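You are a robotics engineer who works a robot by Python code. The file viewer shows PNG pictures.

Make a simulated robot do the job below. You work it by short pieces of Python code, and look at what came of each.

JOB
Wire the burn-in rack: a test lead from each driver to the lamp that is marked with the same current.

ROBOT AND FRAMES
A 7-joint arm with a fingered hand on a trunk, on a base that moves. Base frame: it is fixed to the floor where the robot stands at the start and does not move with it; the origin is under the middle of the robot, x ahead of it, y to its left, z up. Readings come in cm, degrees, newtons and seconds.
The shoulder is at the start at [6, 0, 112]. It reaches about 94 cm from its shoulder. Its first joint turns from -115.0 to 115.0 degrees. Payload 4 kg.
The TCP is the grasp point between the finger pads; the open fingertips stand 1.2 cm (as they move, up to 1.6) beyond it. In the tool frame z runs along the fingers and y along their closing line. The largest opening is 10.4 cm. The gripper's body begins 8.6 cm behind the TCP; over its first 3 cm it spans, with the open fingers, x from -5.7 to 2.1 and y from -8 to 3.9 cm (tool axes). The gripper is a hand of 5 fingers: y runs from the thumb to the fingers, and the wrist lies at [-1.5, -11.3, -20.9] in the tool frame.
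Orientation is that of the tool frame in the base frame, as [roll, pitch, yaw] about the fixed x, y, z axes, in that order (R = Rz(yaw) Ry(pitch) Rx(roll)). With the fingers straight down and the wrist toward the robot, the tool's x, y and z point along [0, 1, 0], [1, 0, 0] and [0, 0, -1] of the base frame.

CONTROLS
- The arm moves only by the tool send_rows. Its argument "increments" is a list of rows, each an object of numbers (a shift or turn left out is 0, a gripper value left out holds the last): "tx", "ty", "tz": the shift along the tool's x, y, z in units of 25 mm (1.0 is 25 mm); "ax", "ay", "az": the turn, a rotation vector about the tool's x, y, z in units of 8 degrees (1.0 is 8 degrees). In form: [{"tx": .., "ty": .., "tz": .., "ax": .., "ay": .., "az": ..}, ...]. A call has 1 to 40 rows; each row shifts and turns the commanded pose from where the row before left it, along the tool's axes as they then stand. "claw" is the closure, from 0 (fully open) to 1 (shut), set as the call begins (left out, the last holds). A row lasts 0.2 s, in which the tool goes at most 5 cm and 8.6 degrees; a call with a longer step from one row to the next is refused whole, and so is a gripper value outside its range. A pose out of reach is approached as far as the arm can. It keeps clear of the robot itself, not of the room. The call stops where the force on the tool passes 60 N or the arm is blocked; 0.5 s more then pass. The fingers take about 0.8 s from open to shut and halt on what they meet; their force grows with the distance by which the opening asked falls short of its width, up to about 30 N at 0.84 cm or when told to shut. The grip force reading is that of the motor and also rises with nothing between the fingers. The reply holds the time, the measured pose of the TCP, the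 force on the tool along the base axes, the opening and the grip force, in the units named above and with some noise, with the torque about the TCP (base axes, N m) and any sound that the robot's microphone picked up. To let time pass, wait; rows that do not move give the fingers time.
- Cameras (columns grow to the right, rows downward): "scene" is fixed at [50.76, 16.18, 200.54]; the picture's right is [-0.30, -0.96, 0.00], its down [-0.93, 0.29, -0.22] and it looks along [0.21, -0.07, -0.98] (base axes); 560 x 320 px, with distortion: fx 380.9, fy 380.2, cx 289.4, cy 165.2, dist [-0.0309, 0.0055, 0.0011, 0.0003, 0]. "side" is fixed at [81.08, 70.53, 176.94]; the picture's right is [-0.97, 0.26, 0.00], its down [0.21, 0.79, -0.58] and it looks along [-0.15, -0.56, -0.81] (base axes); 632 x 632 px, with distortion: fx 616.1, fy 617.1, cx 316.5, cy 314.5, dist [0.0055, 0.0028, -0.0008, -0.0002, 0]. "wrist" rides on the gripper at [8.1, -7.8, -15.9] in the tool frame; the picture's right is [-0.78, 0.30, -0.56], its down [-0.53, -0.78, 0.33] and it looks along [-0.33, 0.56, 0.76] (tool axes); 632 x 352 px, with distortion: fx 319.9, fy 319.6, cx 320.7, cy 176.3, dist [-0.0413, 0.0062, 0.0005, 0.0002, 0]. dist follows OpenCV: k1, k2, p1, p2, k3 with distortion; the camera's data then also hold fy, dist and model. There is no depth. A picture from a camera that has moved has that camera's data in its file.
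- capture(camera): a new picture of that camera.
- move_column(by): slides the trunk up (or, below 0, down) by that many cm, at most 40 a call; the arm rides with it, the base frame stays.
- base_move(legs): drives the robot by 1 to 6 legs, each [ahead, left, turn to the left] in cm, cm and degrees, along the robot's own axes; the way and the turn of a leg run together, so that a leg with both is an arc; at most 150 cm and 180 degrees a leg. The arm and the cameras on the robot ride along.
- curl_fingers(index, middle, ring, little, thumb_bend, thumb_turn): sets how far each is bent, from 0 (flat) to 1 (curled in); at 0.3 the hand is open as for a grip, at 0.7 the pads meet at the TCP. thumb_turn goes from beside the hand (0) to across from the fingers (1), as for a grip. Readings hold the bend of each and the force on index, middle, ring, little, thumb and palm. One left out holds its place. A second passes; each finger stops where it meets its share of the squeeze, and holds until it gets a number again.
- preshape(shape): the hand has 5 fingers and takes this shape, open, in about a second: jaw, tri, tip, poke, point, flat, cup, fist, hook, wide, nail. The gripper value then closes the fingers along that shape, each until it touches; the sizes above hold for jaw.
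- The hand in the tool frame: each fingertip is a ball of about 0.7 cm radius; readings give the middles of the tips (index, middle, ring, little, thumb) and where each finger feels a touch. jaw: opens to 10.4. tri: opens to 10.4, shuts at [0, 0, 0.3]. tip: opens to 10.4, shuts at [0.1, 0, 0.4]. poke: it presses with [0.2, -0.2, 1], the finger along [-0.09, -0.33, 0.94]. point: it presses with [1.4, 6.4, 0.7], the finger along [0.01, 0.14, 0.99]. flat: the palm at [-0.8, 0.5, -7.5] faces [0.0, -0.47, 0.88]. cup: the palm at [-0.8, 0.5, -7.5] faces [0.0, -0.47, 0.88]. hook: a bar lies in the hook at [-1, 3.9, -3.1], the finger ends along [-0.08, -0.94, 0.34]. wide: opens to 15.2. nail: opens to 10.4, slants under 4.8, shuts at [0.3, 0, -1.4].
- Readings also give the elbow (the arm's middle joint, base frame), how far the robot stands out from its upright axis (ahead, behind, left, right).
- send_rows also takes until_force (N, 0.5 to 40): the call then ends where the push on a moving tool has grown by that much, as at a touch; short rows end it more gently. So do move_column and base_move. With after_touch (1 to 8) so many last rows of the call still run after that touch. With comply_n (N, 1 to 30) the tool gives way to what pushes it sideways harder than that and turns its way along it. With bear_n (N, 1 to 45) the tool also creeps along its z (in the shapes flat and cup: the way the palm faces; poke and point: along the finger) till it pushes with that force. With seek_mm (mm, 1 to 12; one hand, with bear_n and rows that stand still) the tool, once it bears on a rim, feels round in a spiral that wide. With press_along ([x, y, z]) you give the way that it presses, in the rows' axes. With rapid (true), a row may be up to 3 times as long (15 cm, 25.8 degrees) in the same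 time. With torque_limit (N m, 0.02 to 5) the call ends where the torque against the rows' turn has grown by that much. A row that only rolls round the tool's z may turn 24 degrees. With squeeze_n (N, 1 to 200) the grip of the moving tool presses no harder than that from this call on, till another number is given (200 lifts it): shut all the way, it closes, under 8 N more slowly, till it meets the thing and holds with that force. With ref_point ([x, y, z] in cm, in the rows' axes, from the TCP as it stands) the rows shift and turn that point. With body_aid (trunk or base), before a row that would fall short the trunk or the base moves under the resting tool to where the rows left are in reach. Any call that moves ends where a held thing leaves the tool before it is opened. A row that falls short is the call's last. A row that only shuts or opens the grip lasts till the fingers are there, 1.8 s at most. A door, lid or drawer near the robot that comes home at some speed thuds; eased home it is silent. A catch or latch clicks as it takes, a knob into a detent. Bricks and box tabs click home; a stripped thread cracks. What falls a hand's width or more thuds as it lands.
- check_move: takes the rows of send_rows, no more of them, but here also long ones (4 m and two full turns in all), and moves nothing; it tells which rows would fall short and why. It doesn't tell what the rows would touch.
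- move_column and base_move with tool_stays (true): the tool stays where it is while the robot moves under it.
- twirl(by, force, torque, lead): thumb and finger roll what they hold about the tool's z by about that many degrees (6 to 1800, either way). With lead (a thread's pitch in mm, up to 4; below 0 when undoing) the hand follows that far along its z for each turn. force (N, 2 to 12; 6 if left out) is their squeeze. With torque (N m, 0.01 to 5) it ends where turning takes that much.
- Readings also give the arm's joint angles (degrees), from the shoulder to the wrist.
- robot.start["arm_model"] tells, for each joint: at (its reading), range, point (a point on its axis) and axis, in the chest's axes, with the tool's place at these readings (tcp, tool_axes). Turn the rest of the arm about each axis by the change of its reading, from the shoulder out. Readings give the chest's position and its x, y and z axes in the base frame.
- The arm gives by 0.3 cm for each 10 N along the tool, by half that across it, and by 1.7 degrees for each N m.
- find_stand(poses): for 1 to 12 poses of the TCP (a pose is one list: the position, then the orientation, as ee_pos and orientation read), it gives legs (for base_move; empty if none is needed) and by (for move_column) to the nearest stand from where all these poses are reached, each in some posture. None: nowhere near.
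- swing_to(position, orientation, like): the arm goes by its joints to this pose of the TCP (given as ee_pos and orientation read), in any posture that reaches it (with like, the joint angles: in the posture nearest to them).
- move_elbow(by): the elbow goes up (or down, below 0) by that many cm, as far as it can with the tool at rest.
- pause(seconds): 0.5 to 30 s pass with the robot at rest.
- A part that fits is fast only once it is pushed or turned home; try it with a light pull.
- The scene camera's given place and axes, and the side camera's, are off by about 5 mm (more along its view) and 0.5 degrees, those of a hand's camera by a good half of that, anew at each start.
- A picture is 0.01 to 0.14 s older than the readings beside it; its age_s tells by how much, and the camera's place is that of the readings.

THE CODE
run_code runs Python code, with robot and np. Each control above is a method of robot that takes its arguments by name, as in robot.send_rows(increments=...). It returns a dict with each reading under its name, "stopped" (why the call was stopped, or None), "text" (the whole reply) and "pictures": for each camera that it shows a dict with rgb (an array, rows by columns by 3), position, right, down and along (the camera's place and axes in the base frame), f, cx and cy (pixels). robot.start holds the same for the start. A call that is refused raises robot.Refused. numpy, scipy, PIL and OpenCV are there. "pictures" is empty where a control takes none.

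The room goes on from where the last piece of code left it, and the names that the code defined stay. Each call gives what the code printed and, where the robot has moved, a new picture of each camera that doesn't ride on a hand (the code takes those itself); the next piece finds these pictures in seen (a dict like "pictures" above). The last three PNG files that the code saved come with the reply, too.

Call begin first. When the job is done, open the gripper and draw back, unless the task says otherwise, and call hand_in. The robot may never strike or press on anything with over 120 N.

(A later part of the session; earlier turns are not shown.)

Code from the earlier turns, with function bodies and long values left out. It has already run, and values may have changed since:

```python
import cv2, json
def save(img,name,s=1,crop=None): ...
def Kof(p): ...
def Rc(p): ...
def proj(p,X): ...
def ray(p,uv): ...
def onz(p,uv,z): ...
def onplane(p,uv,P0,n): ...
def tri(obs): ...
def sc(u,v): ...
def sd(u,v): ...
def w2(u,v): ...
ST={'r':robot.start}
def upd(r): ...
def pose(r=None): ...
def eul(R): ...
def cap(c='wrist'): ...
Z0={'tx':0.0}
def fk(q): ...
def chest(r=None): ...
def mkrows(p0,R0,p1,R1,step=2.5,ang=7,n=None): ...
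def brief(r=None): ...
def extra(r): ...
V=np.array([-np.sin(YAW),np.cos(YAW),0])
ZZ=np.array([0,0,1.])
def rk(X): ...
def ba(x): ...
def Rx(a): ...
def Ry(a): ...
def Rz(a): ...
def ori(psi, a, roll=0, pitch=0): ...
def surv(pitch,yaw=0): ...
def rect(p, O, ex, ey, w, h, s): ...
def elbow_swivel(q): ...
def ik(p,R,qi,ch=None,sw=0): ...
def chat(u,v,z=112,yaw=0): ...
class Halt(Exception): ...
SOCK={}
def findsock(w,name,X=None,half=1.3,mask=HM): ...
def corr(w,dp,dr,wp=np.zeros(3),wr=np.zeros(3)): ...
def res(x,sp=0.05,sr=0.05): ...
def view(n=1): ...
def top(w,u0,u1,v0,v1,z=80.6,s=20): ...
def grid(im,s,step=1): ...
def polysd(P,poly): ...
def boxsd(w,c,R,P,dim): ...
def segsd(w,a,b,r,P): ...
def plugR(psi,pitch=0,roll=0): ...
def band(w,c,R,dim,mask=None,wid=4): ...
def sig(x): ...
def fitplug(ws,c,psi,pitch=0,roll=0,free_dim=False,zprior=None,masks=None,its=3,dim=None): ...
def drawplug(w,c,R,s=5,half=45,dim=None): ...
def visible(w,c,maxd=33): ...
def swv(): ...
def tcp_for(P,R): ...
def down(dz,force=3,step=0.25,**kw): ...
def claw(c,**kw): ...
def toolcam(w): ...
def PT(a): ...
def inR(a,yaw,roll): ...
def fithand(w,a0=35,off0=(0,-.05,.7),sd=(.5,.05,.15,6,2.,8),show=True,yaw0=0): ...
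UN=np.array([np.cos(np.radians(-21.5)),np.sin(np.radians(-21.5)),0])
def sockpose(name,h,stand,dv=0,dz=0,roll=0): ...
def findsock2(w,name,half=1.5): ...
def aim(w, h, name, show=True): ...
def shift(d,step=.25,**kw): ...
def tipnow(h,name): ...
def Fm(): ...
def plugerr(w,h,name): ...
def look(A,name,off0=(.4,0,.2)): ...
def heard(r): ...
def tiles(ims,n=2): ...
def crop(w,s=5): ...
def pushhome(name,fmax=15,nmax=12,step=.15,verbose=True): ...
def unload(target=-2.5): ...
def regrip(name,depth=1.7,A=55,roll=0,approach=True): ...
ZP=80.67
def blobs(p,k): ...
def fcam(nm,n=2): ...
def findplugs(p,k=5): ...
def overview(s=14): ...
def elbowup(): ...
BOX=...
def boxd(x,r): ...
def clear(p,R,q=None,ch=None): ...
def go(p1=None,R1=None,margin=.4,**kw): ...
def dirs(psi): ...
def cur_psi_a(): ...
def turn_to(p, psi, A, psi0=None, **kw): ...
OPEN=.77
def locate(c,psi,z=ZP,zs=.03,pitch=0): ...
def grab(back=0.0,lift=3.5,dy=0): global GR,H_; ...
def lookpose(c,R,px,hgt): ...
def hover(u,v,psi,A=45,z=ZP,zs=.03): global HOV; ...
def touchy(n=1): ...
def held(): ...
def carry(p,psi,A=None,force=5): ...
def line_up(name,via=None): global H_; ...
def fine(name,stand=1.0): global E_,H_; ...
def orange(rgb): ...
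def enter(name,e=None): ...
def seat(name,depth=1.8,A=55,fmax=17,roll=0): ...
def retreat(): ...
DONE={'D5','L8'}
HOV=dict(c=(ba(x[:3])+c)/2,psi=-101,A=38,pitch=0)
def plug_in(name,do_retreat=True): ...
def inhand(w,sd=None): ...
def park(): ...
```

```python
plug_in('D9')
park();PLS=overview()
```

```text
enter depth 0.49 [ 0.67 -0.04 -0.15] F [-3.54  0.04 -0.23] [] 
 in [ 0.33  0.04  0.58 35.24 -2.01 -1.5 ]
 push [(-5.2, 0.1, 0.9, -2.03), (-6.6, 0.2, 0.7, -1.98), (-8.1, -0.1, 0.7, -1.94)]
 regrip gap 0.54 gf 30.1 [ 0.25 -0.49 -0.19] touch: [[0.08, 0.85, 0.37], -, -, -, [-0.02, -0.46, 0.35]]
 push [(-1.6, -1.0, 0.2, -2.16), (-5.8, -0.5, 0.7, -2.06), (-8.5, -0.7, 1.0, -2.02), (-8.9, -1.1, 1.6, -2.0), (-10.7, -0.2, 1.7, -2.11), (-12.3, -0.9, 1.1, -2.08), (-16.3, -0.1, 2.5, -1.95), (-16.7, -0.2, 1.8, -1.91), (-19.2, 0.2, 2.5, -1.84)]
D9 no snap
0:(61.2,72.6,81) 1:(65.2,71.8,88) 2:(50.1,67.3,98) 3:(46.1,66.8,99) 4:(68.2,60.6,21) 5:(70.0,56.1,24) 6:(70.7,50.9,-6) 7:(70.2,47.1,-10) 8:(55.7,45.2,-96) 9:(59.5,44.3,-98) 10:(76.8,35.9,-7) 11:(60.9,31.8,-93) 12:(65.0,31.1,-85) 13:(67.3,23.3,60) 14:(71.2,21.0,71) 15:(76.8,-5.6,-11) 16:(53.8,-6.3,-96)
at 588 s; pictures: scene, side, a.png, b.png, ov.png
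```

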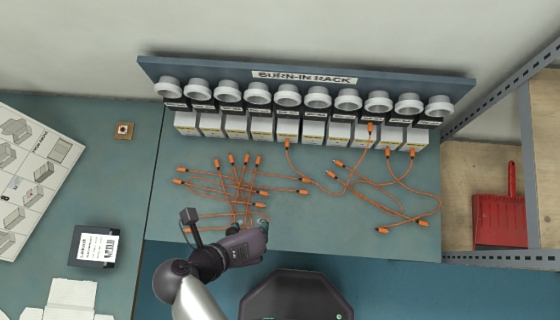

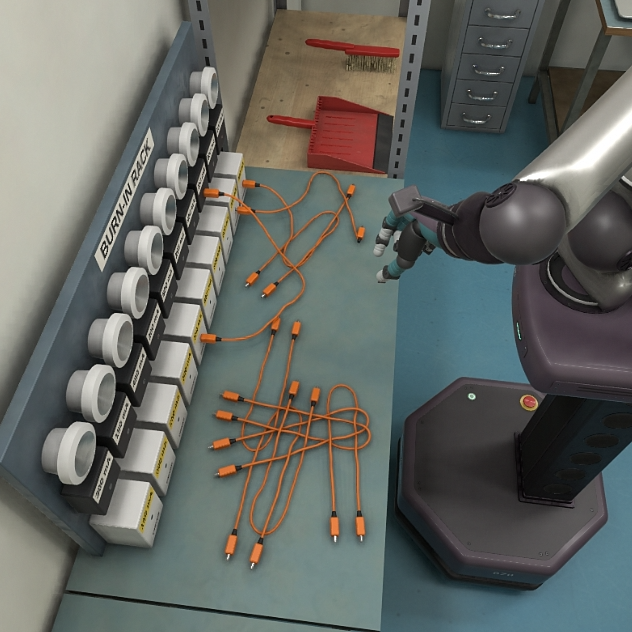

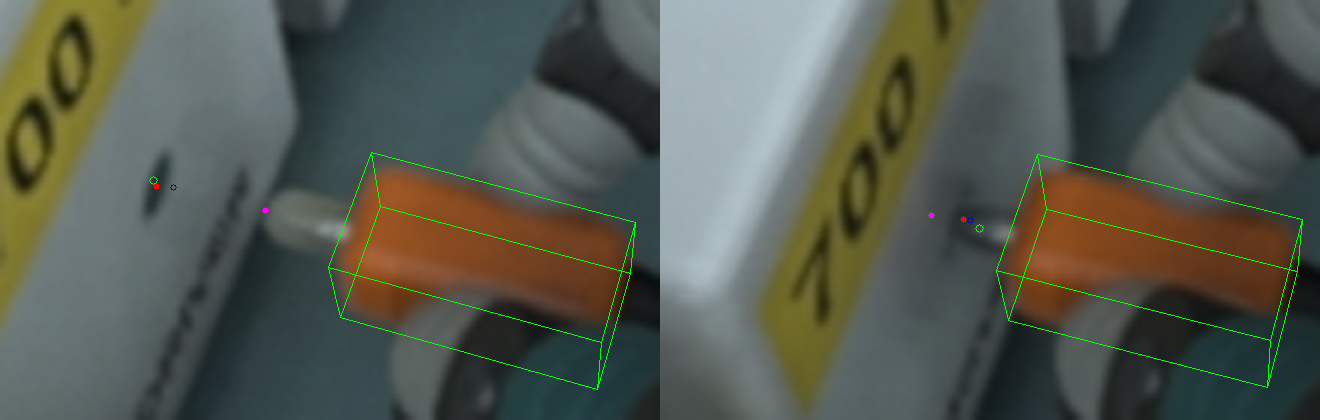

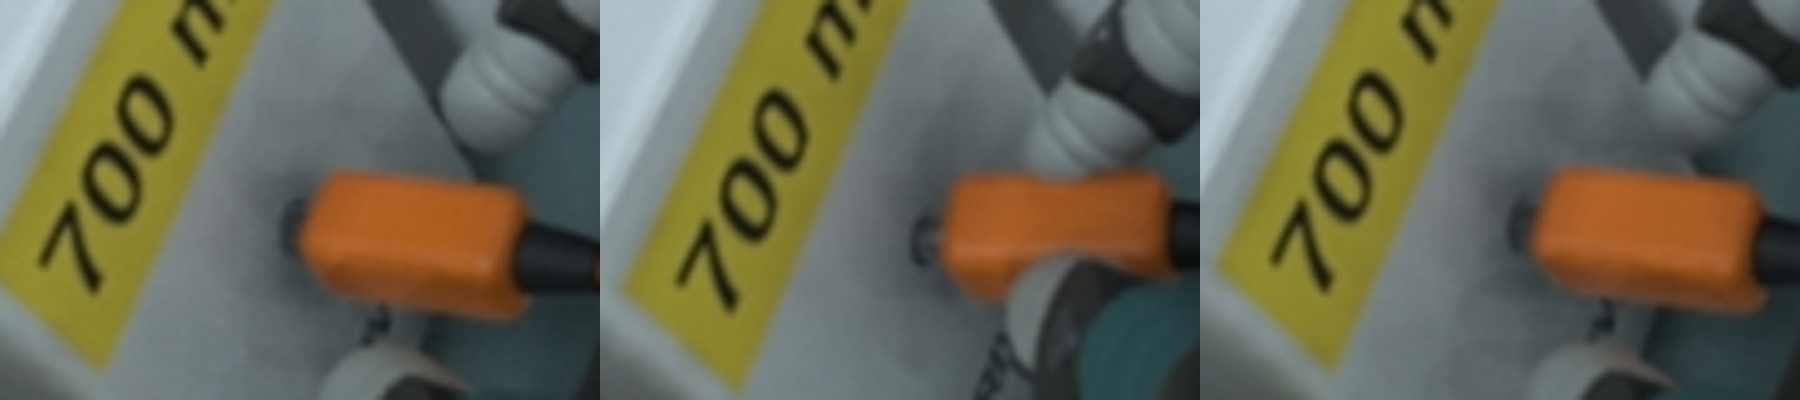

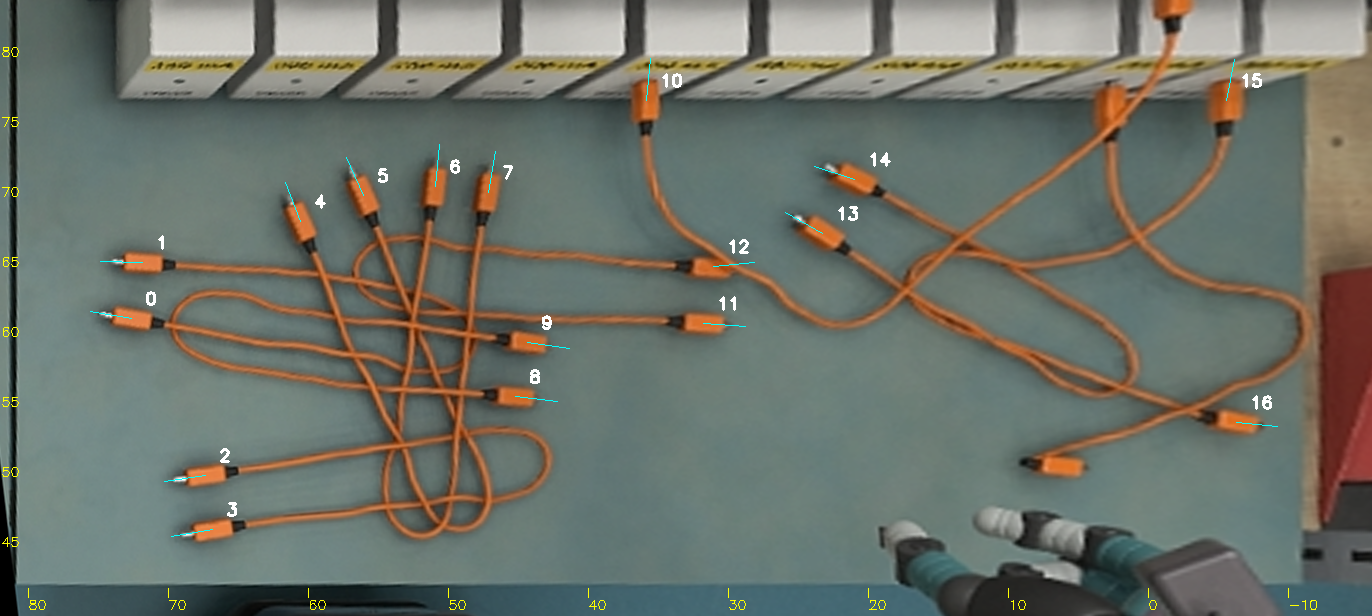

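```python
def wiggle(name,force=13,radii=(.12,.22,.3)):
    p,R=pose();pa=[float(x) for x in R.T@UN]
    for rad in radii:
        pts=[np.zeros(2)]+[np.array([0,-rad*t]) for t in(.5,1,1)]+[rad*np.array([np.sin(a),-np.cos(a)]) for a in np.linspace(0,2*np.pi,17)[1:]]+[np.array([0,-rad*t]) for t in(.5,0,0)]
        rows=[]
        for a,b in zip(pts[:-1],pts[1:]):
            d=R.T@(V*(b-a)[0]+ZZ*(b-a)[1])/2.5;rows.append(dict(tx=float(d[0]),ty=float(d[1]),tz=float(d[2])))
        r=upd(robot.send_rows(increments=rows,bear_n=force,press_along=pa));hs=heard(r)
        print(' wiggle',rad,rk(r['ft_force']),rk(pose()[0]-SOCK[name]),hs,r['stopped'])
        if any('snap' in x for x in hs): return True
    return False
def axisfit(w,A=55):
    h=fithand(w,a0=A,off0=(.3,-.1,.15),sd=(.5,.15,.04,2.5,8,6));return h
go(ba([62,8,98]),ori(0,45),fix=False,quiet=True);elbowup()
R=Rz(.1)@ori(0,55);c=SOCK['D9']-UN*1.8
go(tcp_for(c-UN*4+ZZ*4-V*2,R),R,step=1.5,quiet=True,until_force=5,fix=False)
go(tcp_for(c-UN*1.5+ZZ*2.5,R),R,step=1.5,quiet=True,until_force=5,fix=False)
ims=[]
w=regrip('D9',1.8,approach=False);ims.append(crop(w))
w=view(2);ims.append(crop(w));h=axisfit(w);print(h['x'],plugerr(w,h,'D9'))
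shift(V*.15-ZZ*.1);print(Fm())
w=view(2);ims.append(crop(w));h=axisfit(w);print(h['x'],plugerr(w,h,'D9'))
snap,F=pushhome('D9',fmax=12.5)
w=view(2);ims.append(crop(w));h=axisfit(w);print(h['x'],plugerr(w,h,'D9'))
if not snap: snap=wiggle('D9')
w=view(2);ims.append(crop(w));print(snap)
save(tiles(ims,3),'b.png')
```

```text
regrip gap 0.6 gf 30.3 [-0.52 -1.94 -0.4 ] touch: [[0.07, 0.74, 0.36], -, -, -, [0.08, -0.51, 0.19]]
[ 0.56 -0.03  0.16 56.   -0.08 -3.91] ('centre', array([-1.78,  0.12, -0.03]), 'yaw -0.2 pitch -0.8')
[ 0.52 -3.    0.24]
[ 0.58  0.    0.15 55.44  0.58 -3.92] ('centre', array([-1.69,  0.1 , -0.03]), 'yaw -1.0 pitch -0.1')
 push [(-1.3, -2.6, 0.2, -2.26), (-4.8, -3.0, 1.2, -2.3), (-7.1, -2.3, 0.8, -2.25), (-9.2, -2.3, 1.8, -2.32), (-10.6, -2.5, 1.4, -2.28), (-13.2, -1.3, 1.6, -2.16)]
[ 0.45  0.01  0.15 54.03 -0.87 -2.98] ('centre', array([-1.71, -0.05, -0.26]), 'yaw 0.5 pitch 0.8')
 wiggle 0.12 [-12.5   -0.75   3.1 ] [-1.83  0.1   0.  ] ['heard: snap'] None
True
at 621 s; pictures: scene, side, b.png
```

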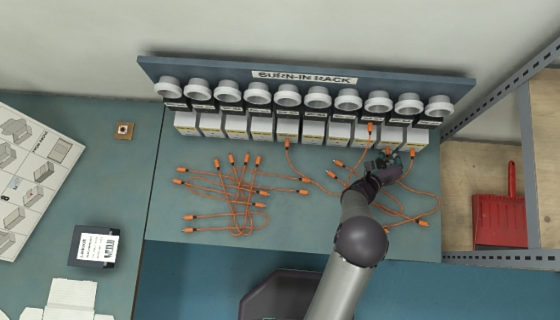

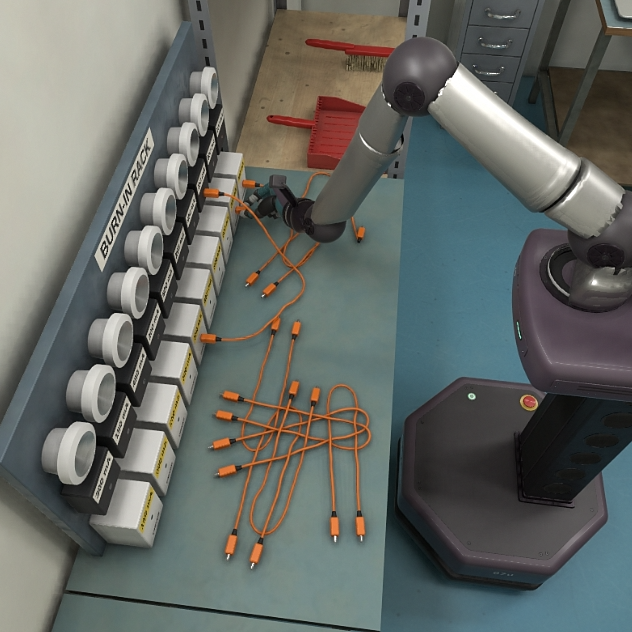

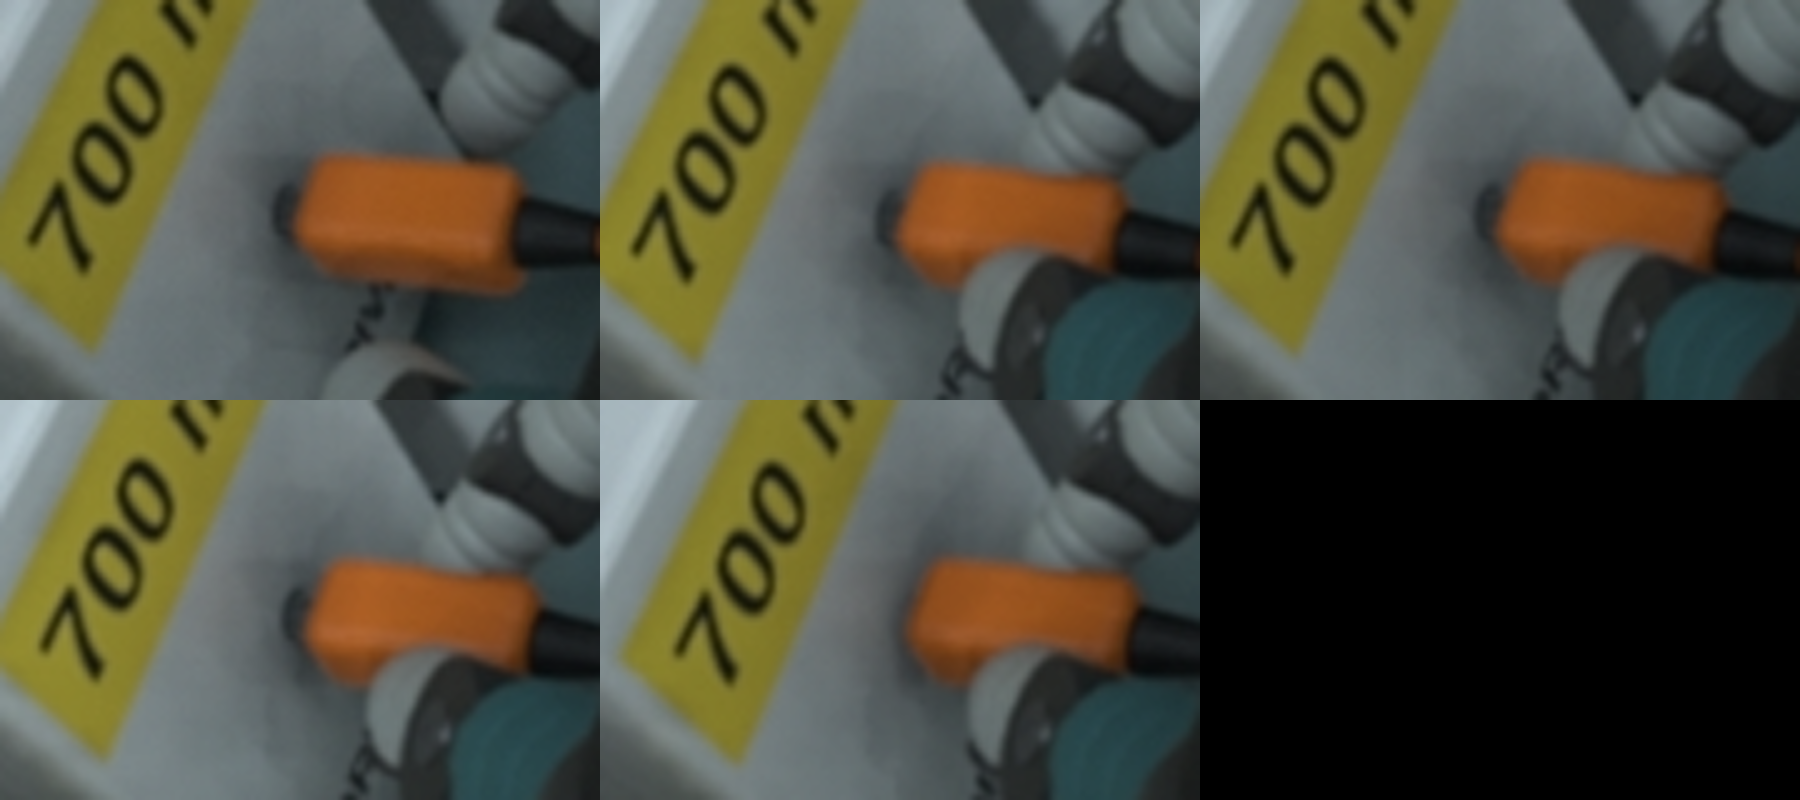

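```python
def seat(name,depth=1.8,A=55,roll=0):
    ims=[]
    w=regrip(name,depth,A,roll,approach=False);ims.append(crop(w))
    snap,F=pushhome(name,fmax=12.5,nmax=16)
    if not snap: snap=wiggle(name)
    ims.append(crop(view(2)))
    unload();claw(.74);ims.append(crop(view(2)))
    save(tiles(ims,3),'b.png');print(name,'SNAP' if snap else 'no snap');return snap
print(unload());claw(.74);DONE.add('D9')
go(pose()[0]+ZZ*2.2-UN*1.2,step=1,fix=False,quiet=True)
go(pose()[0]+ZZ*2-UN*6-V*2,step=1.5,fix=False,quiet=True,until_force=5)
go(ba([58,6,102]),ori(0,40),fix=False,quiet=True,until_force=5)
claw(OPEN)
turn_to(ba([62,30,102]),66,28);elbowup()
def near(u,v,psi,A,z=ZP,zs=.03,px=(296,232),hgt=2.3,hpsi=None):
    global HOV
    c=ba([u,v,z]);ims=[];xs=[]
    for k in range(2):
        R=ori(psi if hpsi is None else hpsi,A)
        go(lookpose(c,R,px,hgt),R,quiet=True,step=1,until_force=5,fix=False)
        w,x,e,n=locate(c,psi,z,zs);ims.append(drawplug(w,ba(x[:3]),plugR(*x[3:6]),s=4,half=70))
        print(' look',x[:6],round(e,2),n,'F',rk(ST['r']['mean force']))
        save(w,'w.png',1.5)
        if np.linalg.norm(ba(x[:3])-c)>1.5 or abs(x[3]-psi)>25 or e>.3 or n[0]<200:
            save(ims[-1],'a.png');raise Halt('plug fit doubtful')
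        c=ba(x[:3]);psi=x[3];xs.append(x[:6])
    x=np.mean(xs,0) if np.linalg.norm(xs[0][:2]-xs[1][:2])<.3 else xs[1]
    HOV=dict(c=ba(x[:3]),psi=x[3] if hpsi is None else hpsi,A=A,pitch=x[4]);save(np.hstack(ims),'a.png');print(brief(),round(swv()),clear(*pose()))
go(ba([67,30,86]),ori(64,28),step=1.5,fix=False,quiet=True,until_force=5)
near(71.2,21.0,67,28)
```

```text
[-2.14 -2.82  1.81]
 look [71.2  20.8  80.67 63.45 -1.47 -3.21] 0.1 [526] F [ 0.5  -0.19  0.41]
 look [71.25 20.84 80.67 63.4  -1.56 -2.95] 0.1 [547] F [-0.    0.36  0.05]
t660 p[72.18, -7.15, 83.5] o[-179.8, -27.8, 41.8] F[0.13, 0.34, 0.05] gap2.48 gf0.0 q[17, 53, -4, 103, 131, 27, -109] stop:None -3 (np.float64(3.793942310104066), 'drivers', 11)
at 660 s; pictures: scene, side, w.png, a.png
```

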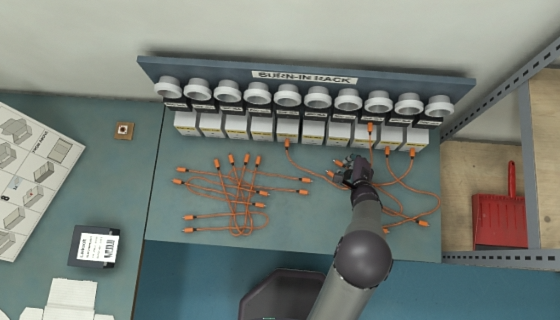

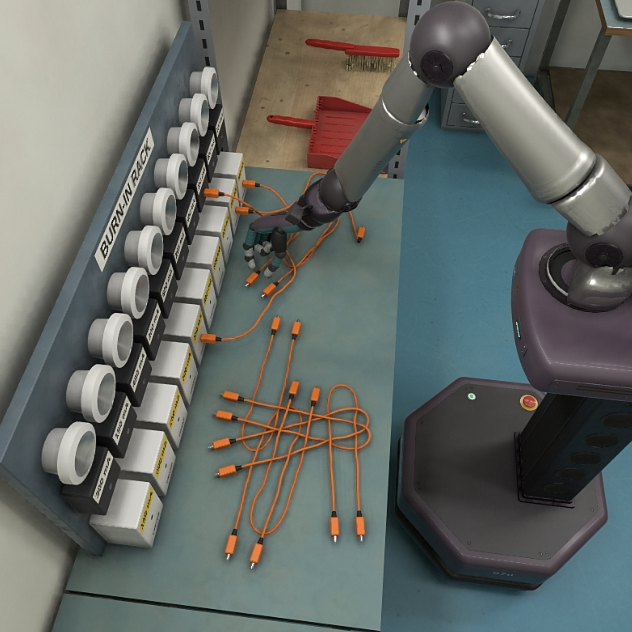

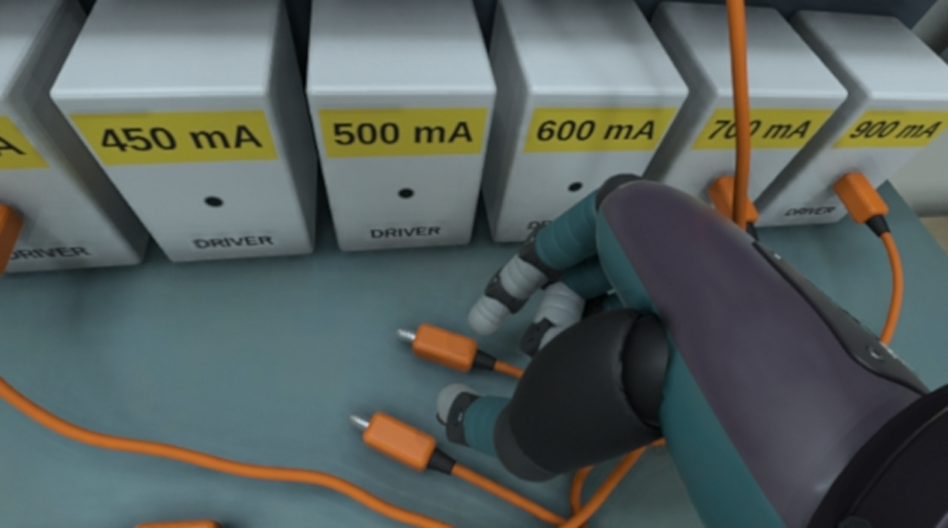

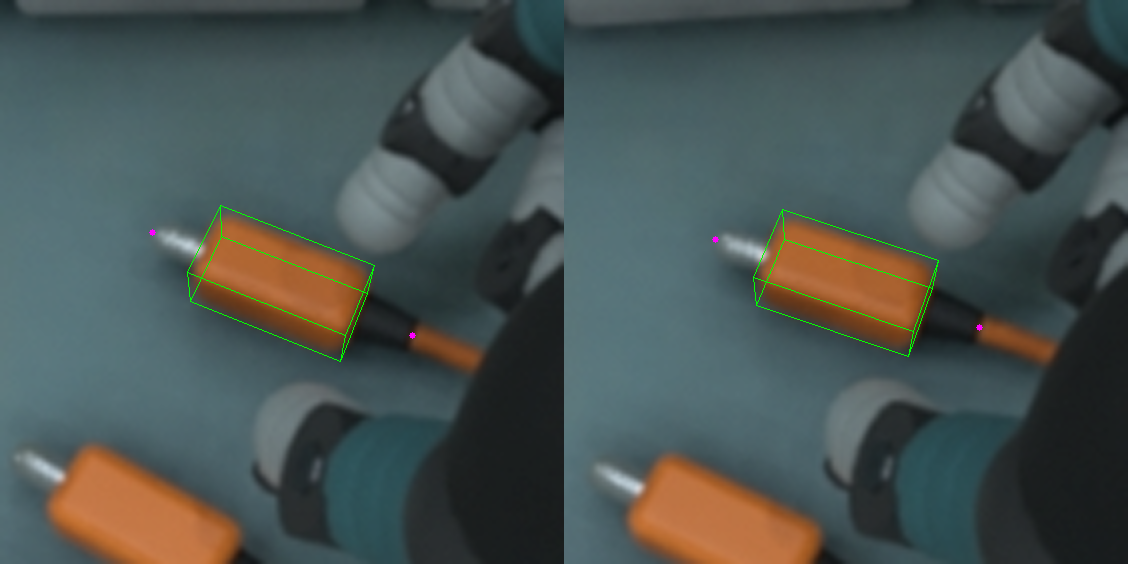

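```python
grab()
line_up('D7',via=[[69.5,23.5,86,55]])
```

```text
down z 81.3 [0.1, 0.1, 0.0, 0.0, 0.1, 0.1] stopped in row 10: the force on the tool changed by as much as was asked; the commanded pose now lies on the r
 shut 0.6 29.8 [29.0, 0.0, 0.0, 0.0, 29.4, 0.0] touch: [[-0.08, 0.83, 0.43], -, -, -, [-0.31, -0.39, 0.31]]
 held [ -0.09   0.2    0.73  28.57 -27.9  -20.28] 0.23 w0 0.65 gf 30.4 F [-0.38  0.3   0.13] touch: [[-0.04, 0.85, 0.37], -, -, -, [-0.51, -0.38, 0.21]]
Traceback (most recent call last):
  File "code36", line 15, in carry
    turn_to(p,psi,A,step=1.0,ang=5,until_force=force)
    ~~~~~~~^^^^^^^^^^^^^^^^^^^^^^^^^^^^^^^^^^^^^^^^^^
  File "code34", line 39, in turn_to
    go(p0+(np.array(p)-p0)*i/n,ori(ps0+(psi-ps0)*i/n,A),fix=False,quiet=True,**kw)
    ~~^^^^^^^^^^^^^^^^^^^^^^^^^^^^^^^^^^^^^^^^^^^^^^^^^^^^^^^^^^^^^^^^^^^^^^^^^^^^
  File "code34", line 28, in go
    return _go(p1,R1,**kw)
  File "code10", line 13, in go
    raise Halt(brief(r)+' '+e)
Halt: t671 p[73.34, -3.77, 85.98] o[-179.8, -28.0, 33.2] F[0.0, 0.2, 0.2] gap0.00 gf0.1 q[4, 47, -10, 109, 151, 24, -112] stop:stopped in row 4: the held thing left the tool; the commanded pose is now the measured one stopped in row 4: the held thing left the tool; the commanded pose is now the measured one
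at 671 s; pictures: scene, side, b.png
```

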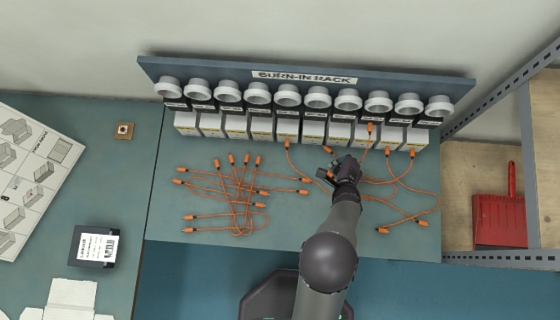

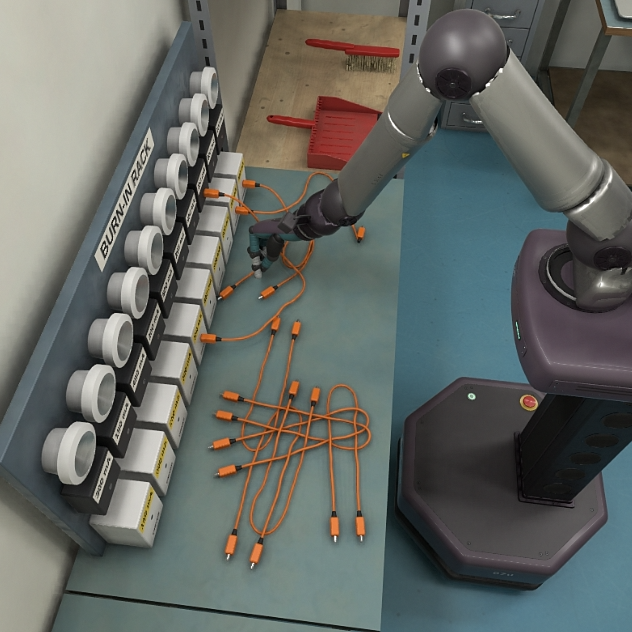

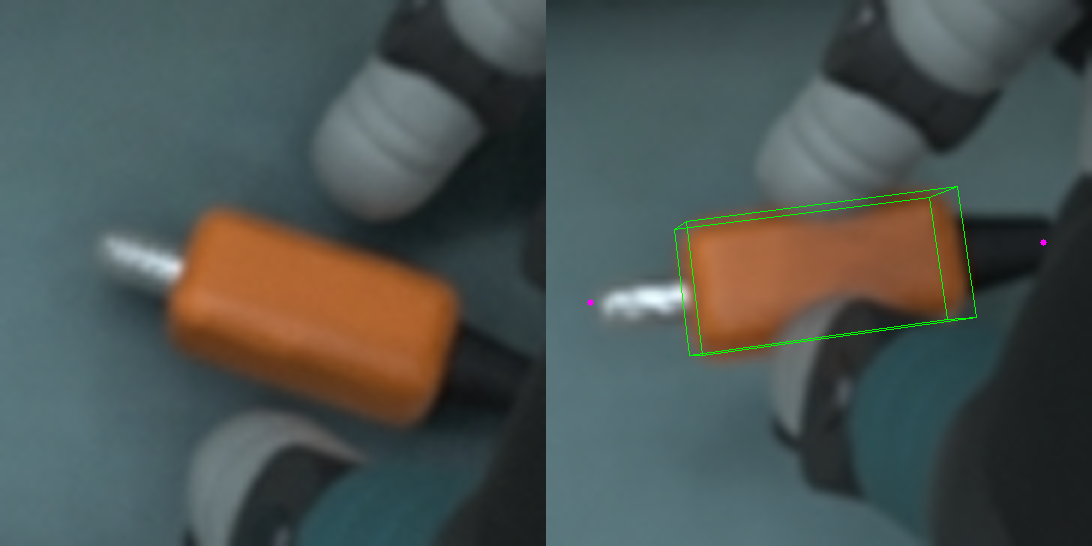

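```python
claw(OPEN)
w=view(3);save(w,'w.png',2)
p=fcam('side');print([tuple(np.round(t,1)) for t in findplugs(p)])
save(top(w,62,78,14,34,ZP,40),'a.png')
```

```text
[(np.float64(61.2), np.float64(72.6), np.float64(80.4)), (np.float64(65.2), np.float64(71.8), np.float64(88.2)), (np.float64(50.1), np.float64(67.3), np.float64(97.9)), (np.float64(46.2), np.float64(66.8), np.float64(99.5)), (np.float64(68.2), np.float64(60.6), np.float64(22.4)), (np.float64(70.0), np.float64(56.1), np.float64(23.9)), (np.float64(70.7), np.float64(50.9), np.float64(-7.1)), (np.float64(70.2), np.float64(47.1), np.float64(-9.7)), (np.float64(55.7), np.float64(45.2), np.float64(-96.5)), (np.float64(59.5), np.float64(44.3), np.float64(-97.3)), (np.float64(76.8), np.float64(35.8), np.float64(-7.7)), (np.float64(60.9), np.float64(31.8), np.float64(-93.4)), (np.float64(65.0), np.float64(31.0), np.float64(-81.6)), (np.float64(75.6), np.float64(24.9), np.float64(62.2)), (np.float64(67.6), np.float64(24.0), np.float64(48.3)), (np.float64(50.7), np.float64(6.2), np.float64(-99.3)), (np.float64(76.8), np.float64(-5.6), np.float64(-14.7))]
at 675 s; pictures: scene, side, w.png, a.png
```

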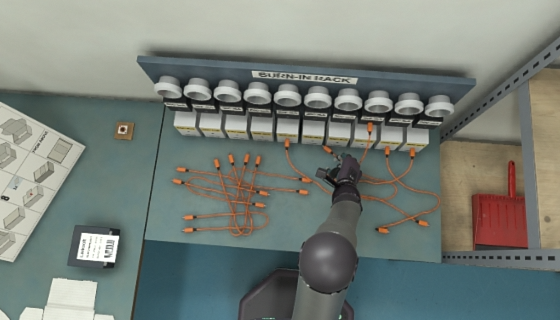

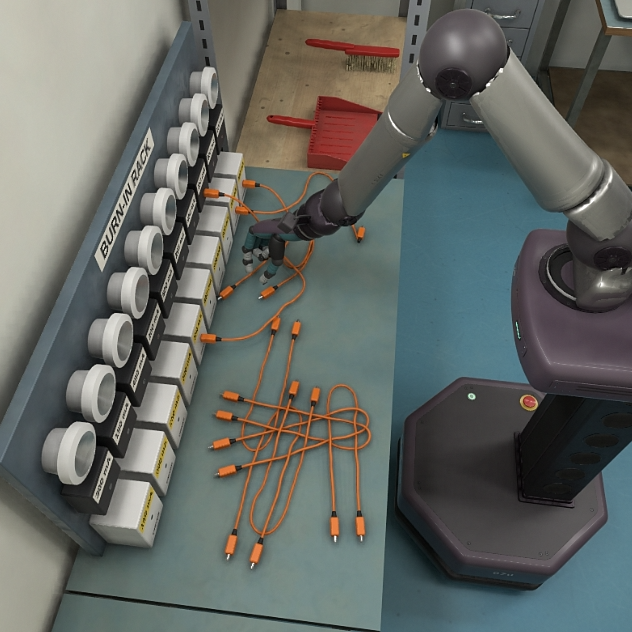

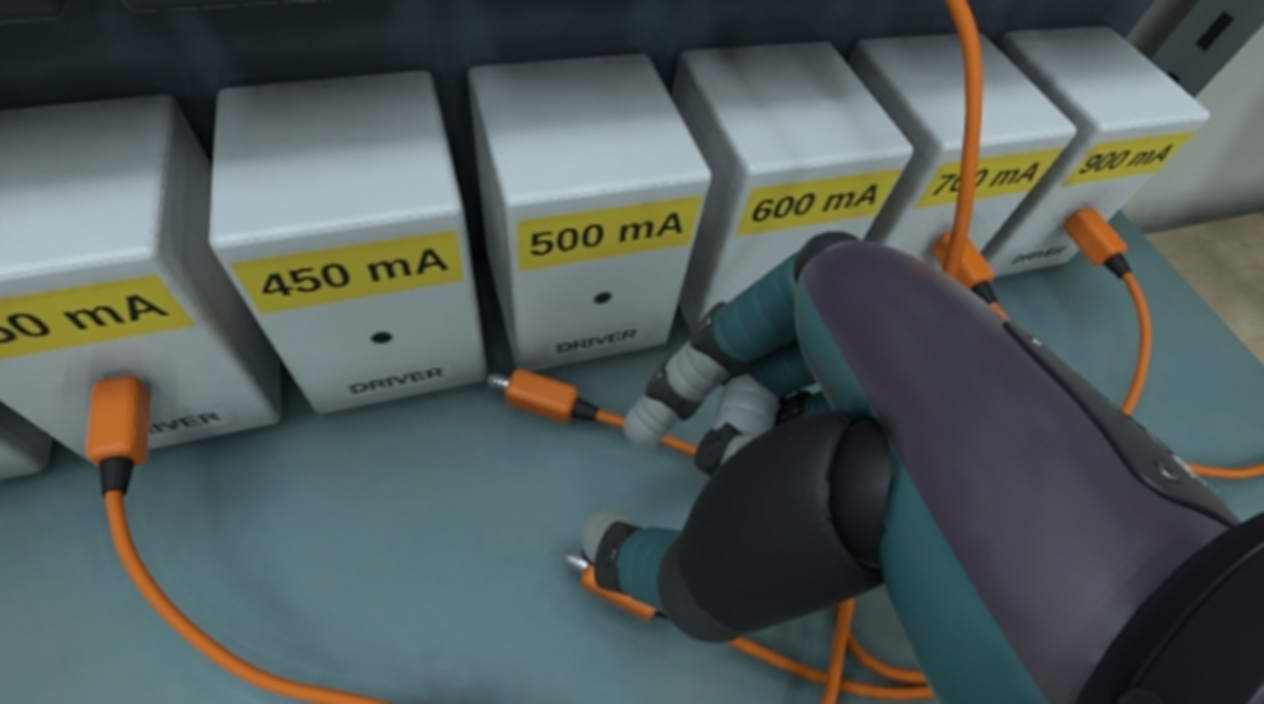

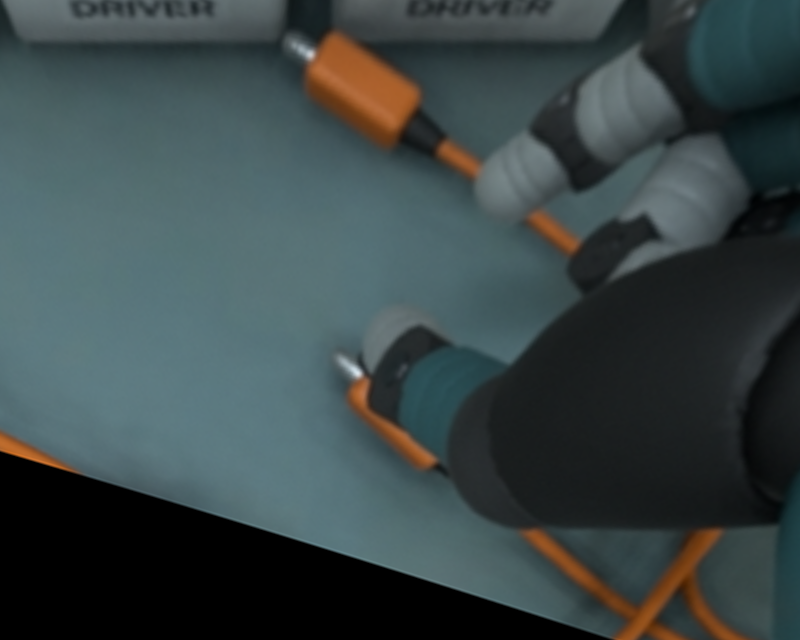

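```python
SQ=24
def grab(back=0.0,lift=3.5,dy=0):
    global H_,GR
    c,psi,A=HOV['c'],HOV['psi'],HOV['A'];R=ori(psi,A);d,y=dirs(psi)
    go(tcp_for(c+ZZ*1.5-d*back+y*dy,R),R,quiet=True,step=.8)
    r=down(pose()[0][2]-80.9,force=2.5,step=.15)
    print(' down z',r['ee_pos'][2],r['finger forces'],r.get('touch'))
    r=upd(robot.pause(seconds=.5));zg=r['ee_pos'][2]
    w0=view(1)
    r=claw(1.0,squeeze_n=12);r=upd(robot.send_rows(increments=[Z0]*3,claw=1.0,squeeze_n=SQ))
    print(' shut',r['finger_gap'],r['grasp_force'],r['finger forces'],r.get('touch'))
    r=go(pose()[0]+ZZ*lift,step=.8,fix=False,quiet=True)
    GR=dict(A=A,w=zg-c[2]);w=view(3)
    H_=inhand(w);print(' held',H_['x'],round(H_['rms'],2),'w0',round(GR['w'],2),'gf',ST['r']['grasp_force'],'F',rk(ST['r']['mean force']),ST['r'].get('touch'))
    save(np.hstack([cv2.resize(w0['rgb'][187:278,260:351],(546,546),interpolation=cv2.INTER_CUBIC),H_['im']]),'b.png')
    if not held() or abs(H_['x'][4])>9 or abs(H_['x'][3]-A)>9: raise Halt('bad grip')
    return H_
def regrip(name,depth=1.7,A=55,roll=0,approach=True):
    R=Rz(.1)@ori(0,A,roll);c=SOCK[name]-UN*depth
    if approach: go(tcp_for(c-UN*1.5+ZZ*2.5,R),R,step=1.5,quiet=True)
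    go(tcp_for(c-UN*.1-V*.1-ZZ*.05,R),R,step=.7,quiet=True)
    w=view(1)
    r=upd(robot.send_rows(increments=[Z0]*8,claw=1.0,squeeze_n=46));F=Fm()
    print(' regrip gap',r['finger_gap'],'gf',r['grasp_force'],F,r.get('touch'))
    return w
def fixwrist():
    b=rk(ST['r']['robot x, y, heading'][:2]+[0])
    go(ba([54,b[1],120]),fix=False,quiet=True);elbowup()
    R=ori(0,40);p=ba([54,b[1]+3,120])
    q,e=ik(p,R,[-20,10,0,120,100,-50,0])
    r=upd(robot.swing_to(position=[float(x) for x in p],orientation=eul(R),like=[float(x) for x in q]));print(brief(),extra(r))
go(ba([65,28,92]),fix=False,quiet=True,until_force=5)
go(ba([58,30,108]),fix=False,quiet=True,until_force=5)
r=upd(robot.move_column(by=10));print(brief(),r['chest position'])
fixwrist()
PLS=overview()
```

```text
t688 p[65.08, 6.55, 118.2] o[-179.9, -28.0, 33.4] F[0.8, -0.6, 0.0] gap2.28 gf0.0 q[102, 7, 101, 127, 146, -10, -108] stop:None [19.31, 24.61, 121.6]
t695 p[62.3, 10.66, 120.06] o[180.0, -40.1, -21.7] F[0.0, -0.1, -0.1] gap2.29 gf0.2 q[-16, 1, 14, 127, 117, -61, -8] stop:None 
0:(61.2,72.6,81) 1:(65.2,71.8,88) 2:(50.1,67.3,97) 3:(46.2,66.8,100) 4:(68.2,60.5,22) 5:(70.0,56.1,23) 6:(70.7,50.9,-7) 7:(70.2,47.1,-10) 8:(55.7,45.2,-96) 9:(59.5,44.3,-97) 10:(76.8,35.9,-7) 11:(60.9,31.7,-93) 12:(64.9,31.0,-82) 13:(75.6,24.9,60) 14:(67.5,24.0,52) 15:(50.7,6.2,-99) 16:(76.8,-5.6,-11)
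at 695 s; pictures: scene, side, ov.png
```

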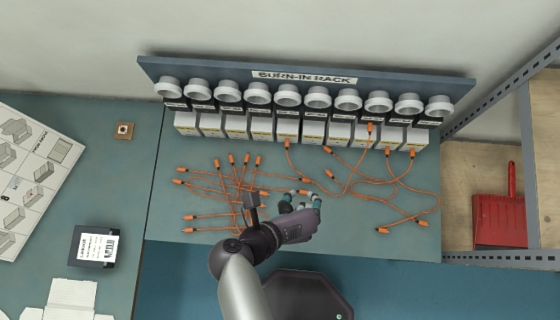

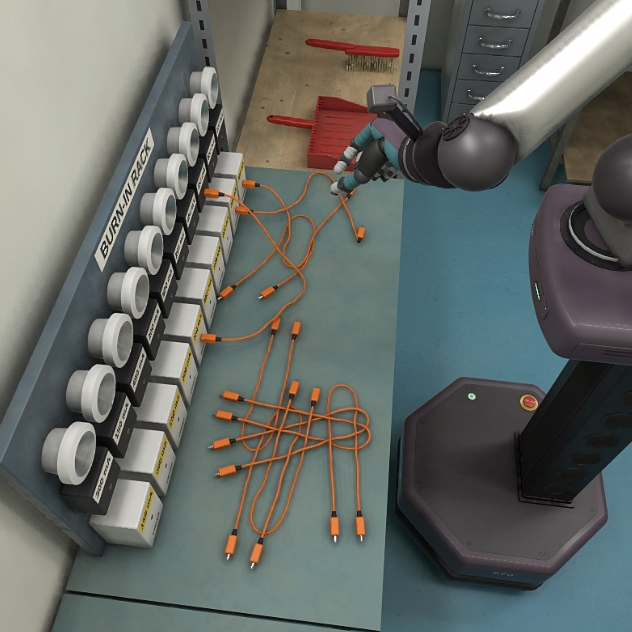

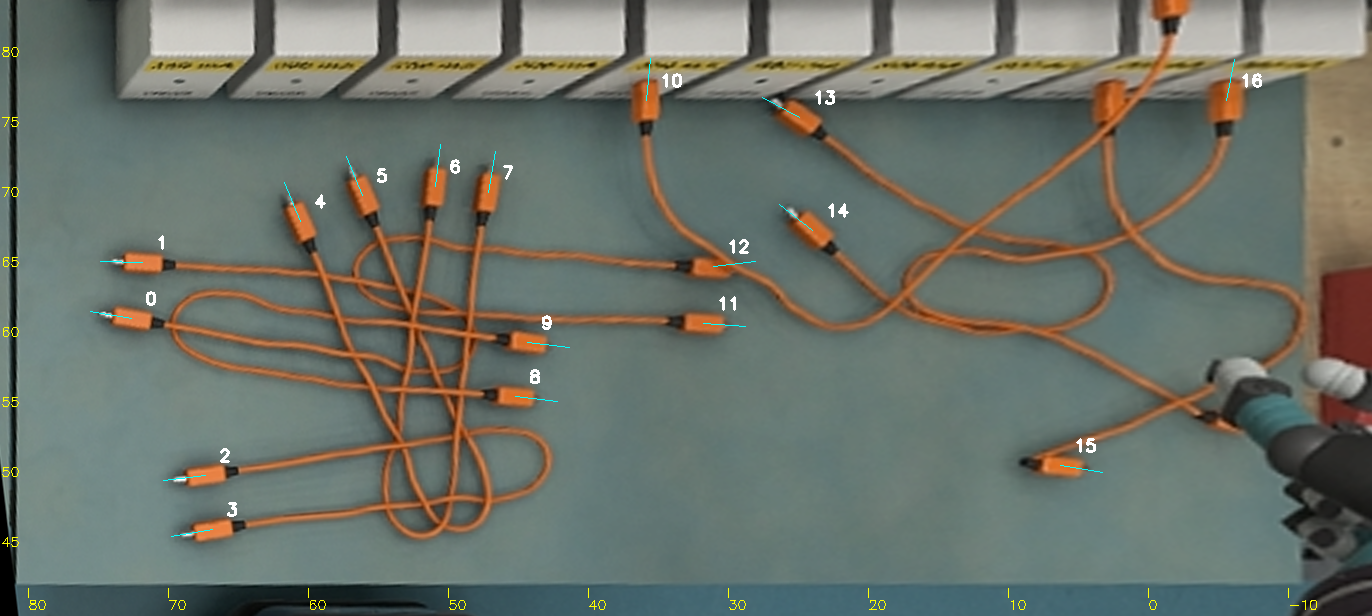

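```python
R=ori(0,38)
go(ba([66,26,94]),R,fix=False,quiet=True);elbowup()
go(ba([71,23.5,85]),R,fix=False,quiet=True,step=1.2,until_force=5)
w,x,e,n=locate(ba([75.6,24.9,ZP]),55);print(x[:6],e,n)
ims=[drawplug(w,ba(x[:3]),plugR(*x[3:6]),s=4,half=70)]
c=ba(x[:3]);d,y=dirs(x[3])
TH=np.array([-0.47,-2.2,1.2])
tgt=c-d*.55+ZZ*.66
go(tgt+ZZ*1.2-R@TH,R,quiet=True,step=.8,until_force=5)
r=down(1.6,force=2.5,step=.12);print(brief(),r.get('touch'),r['finger forces'])
w=view(2);ims.append(drawplug(w,c,plugR(*x[3:6]),s=4,half=70));print(rk(ST['r']['mean force']))
save(np.hstack(ims),'a.png')
```

```text
[75.72 25.01 80.67 54.65 -1.08 -5.  ] 0.10954191619622644 [598]
t709 p[77.92, -6.78, 82.56] o[-179.9, -38.1, -21.5] F[0.1, 0.6, 0.7] gap2.34 gf0.1 q[-5, 74, 0, 85, 73, -42, 27] stop:stopped in row 14: the force on the tool changed by as much as was asked; the commanded pose now lies on the row's line, as far along as the tool got [None, None, None, None, [-0.51, -2.16, 1.25]] [0.0, 0.1, 0.0, 0.1, 1.0, 0.0]
[ 0.16 -0.33  1.2 ]
at 709 s; pictures: scene, side, a.png
```

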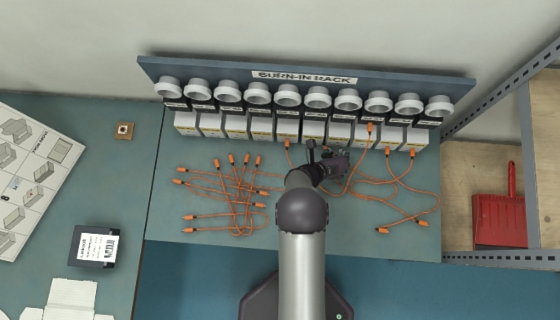

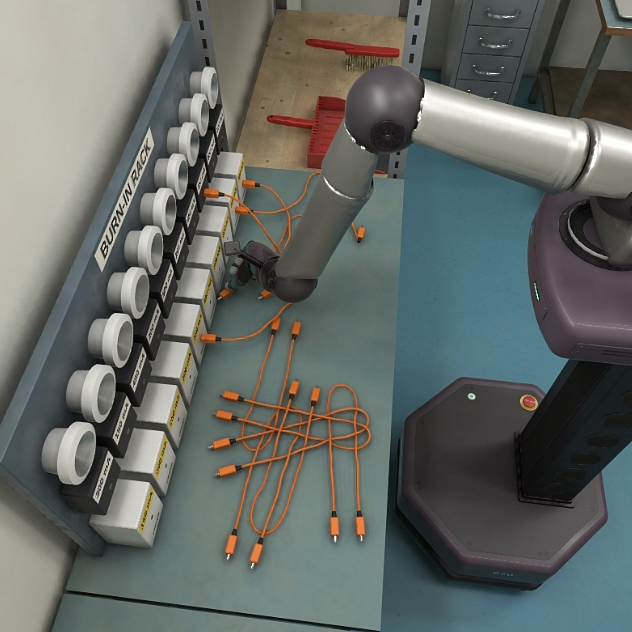

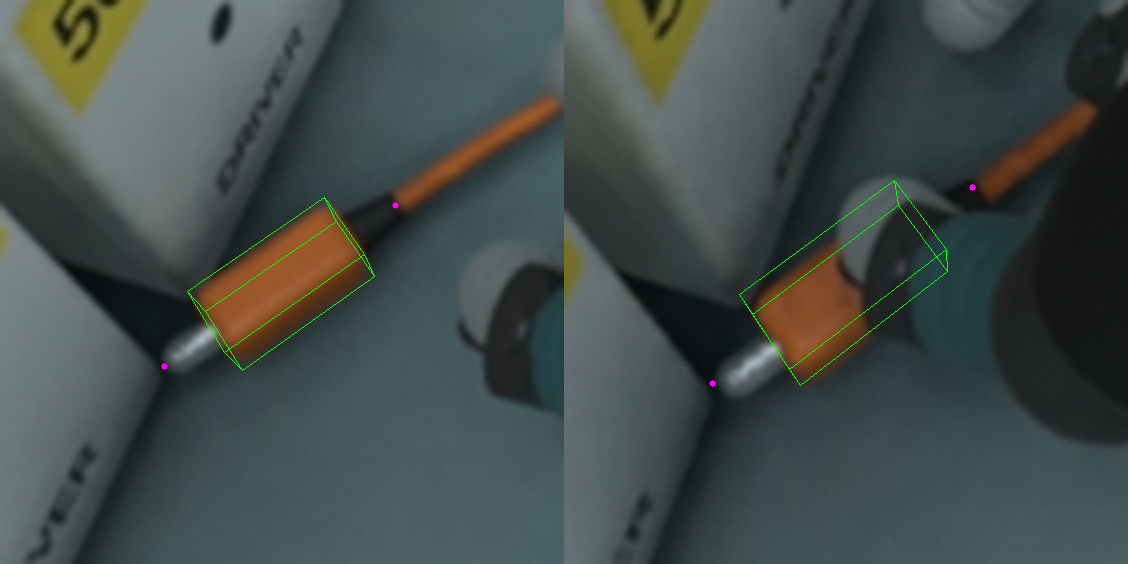

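```python
shift(-ZZ*.06);print(Fm())
dd=ba([-.75,-.66,0]);ims=[]
for k in range(3):
    r=shift(dd*1.7,step=.3);F=Fm();print(F,ST['r'].get('touch'),rk(pose()[0]));ims.append(cv2.resize(view(1)['rgb'][180:320,230:370],None,fx=3,fy=3,interpolation=cv2.INTER_CUBIC))
    if F[2]<.8: shift(-ZZ*.08)
shift(ZZ*2.5,step=.6)
go(pose()[0]-UN*2.5+V*1,fix=False,quiet=True)
w=view(2);save(np.hstack(ims),'a.png');save(top(w,62,78,14,34,ZP,40),'b.png')
```

```text
[ 0.31 -0.22  2.19]
[-0.3   0.03  0.1 ] None [73.6  21.3  82.42]
[ 0.07 -0.11  0.3 ] None [72.49 20.14 82.3 ]
[0.3  0.25 0.27] None [71.08 18.98 82.27]
at 722 s; pictures: scene, side, a.png, b.png
```

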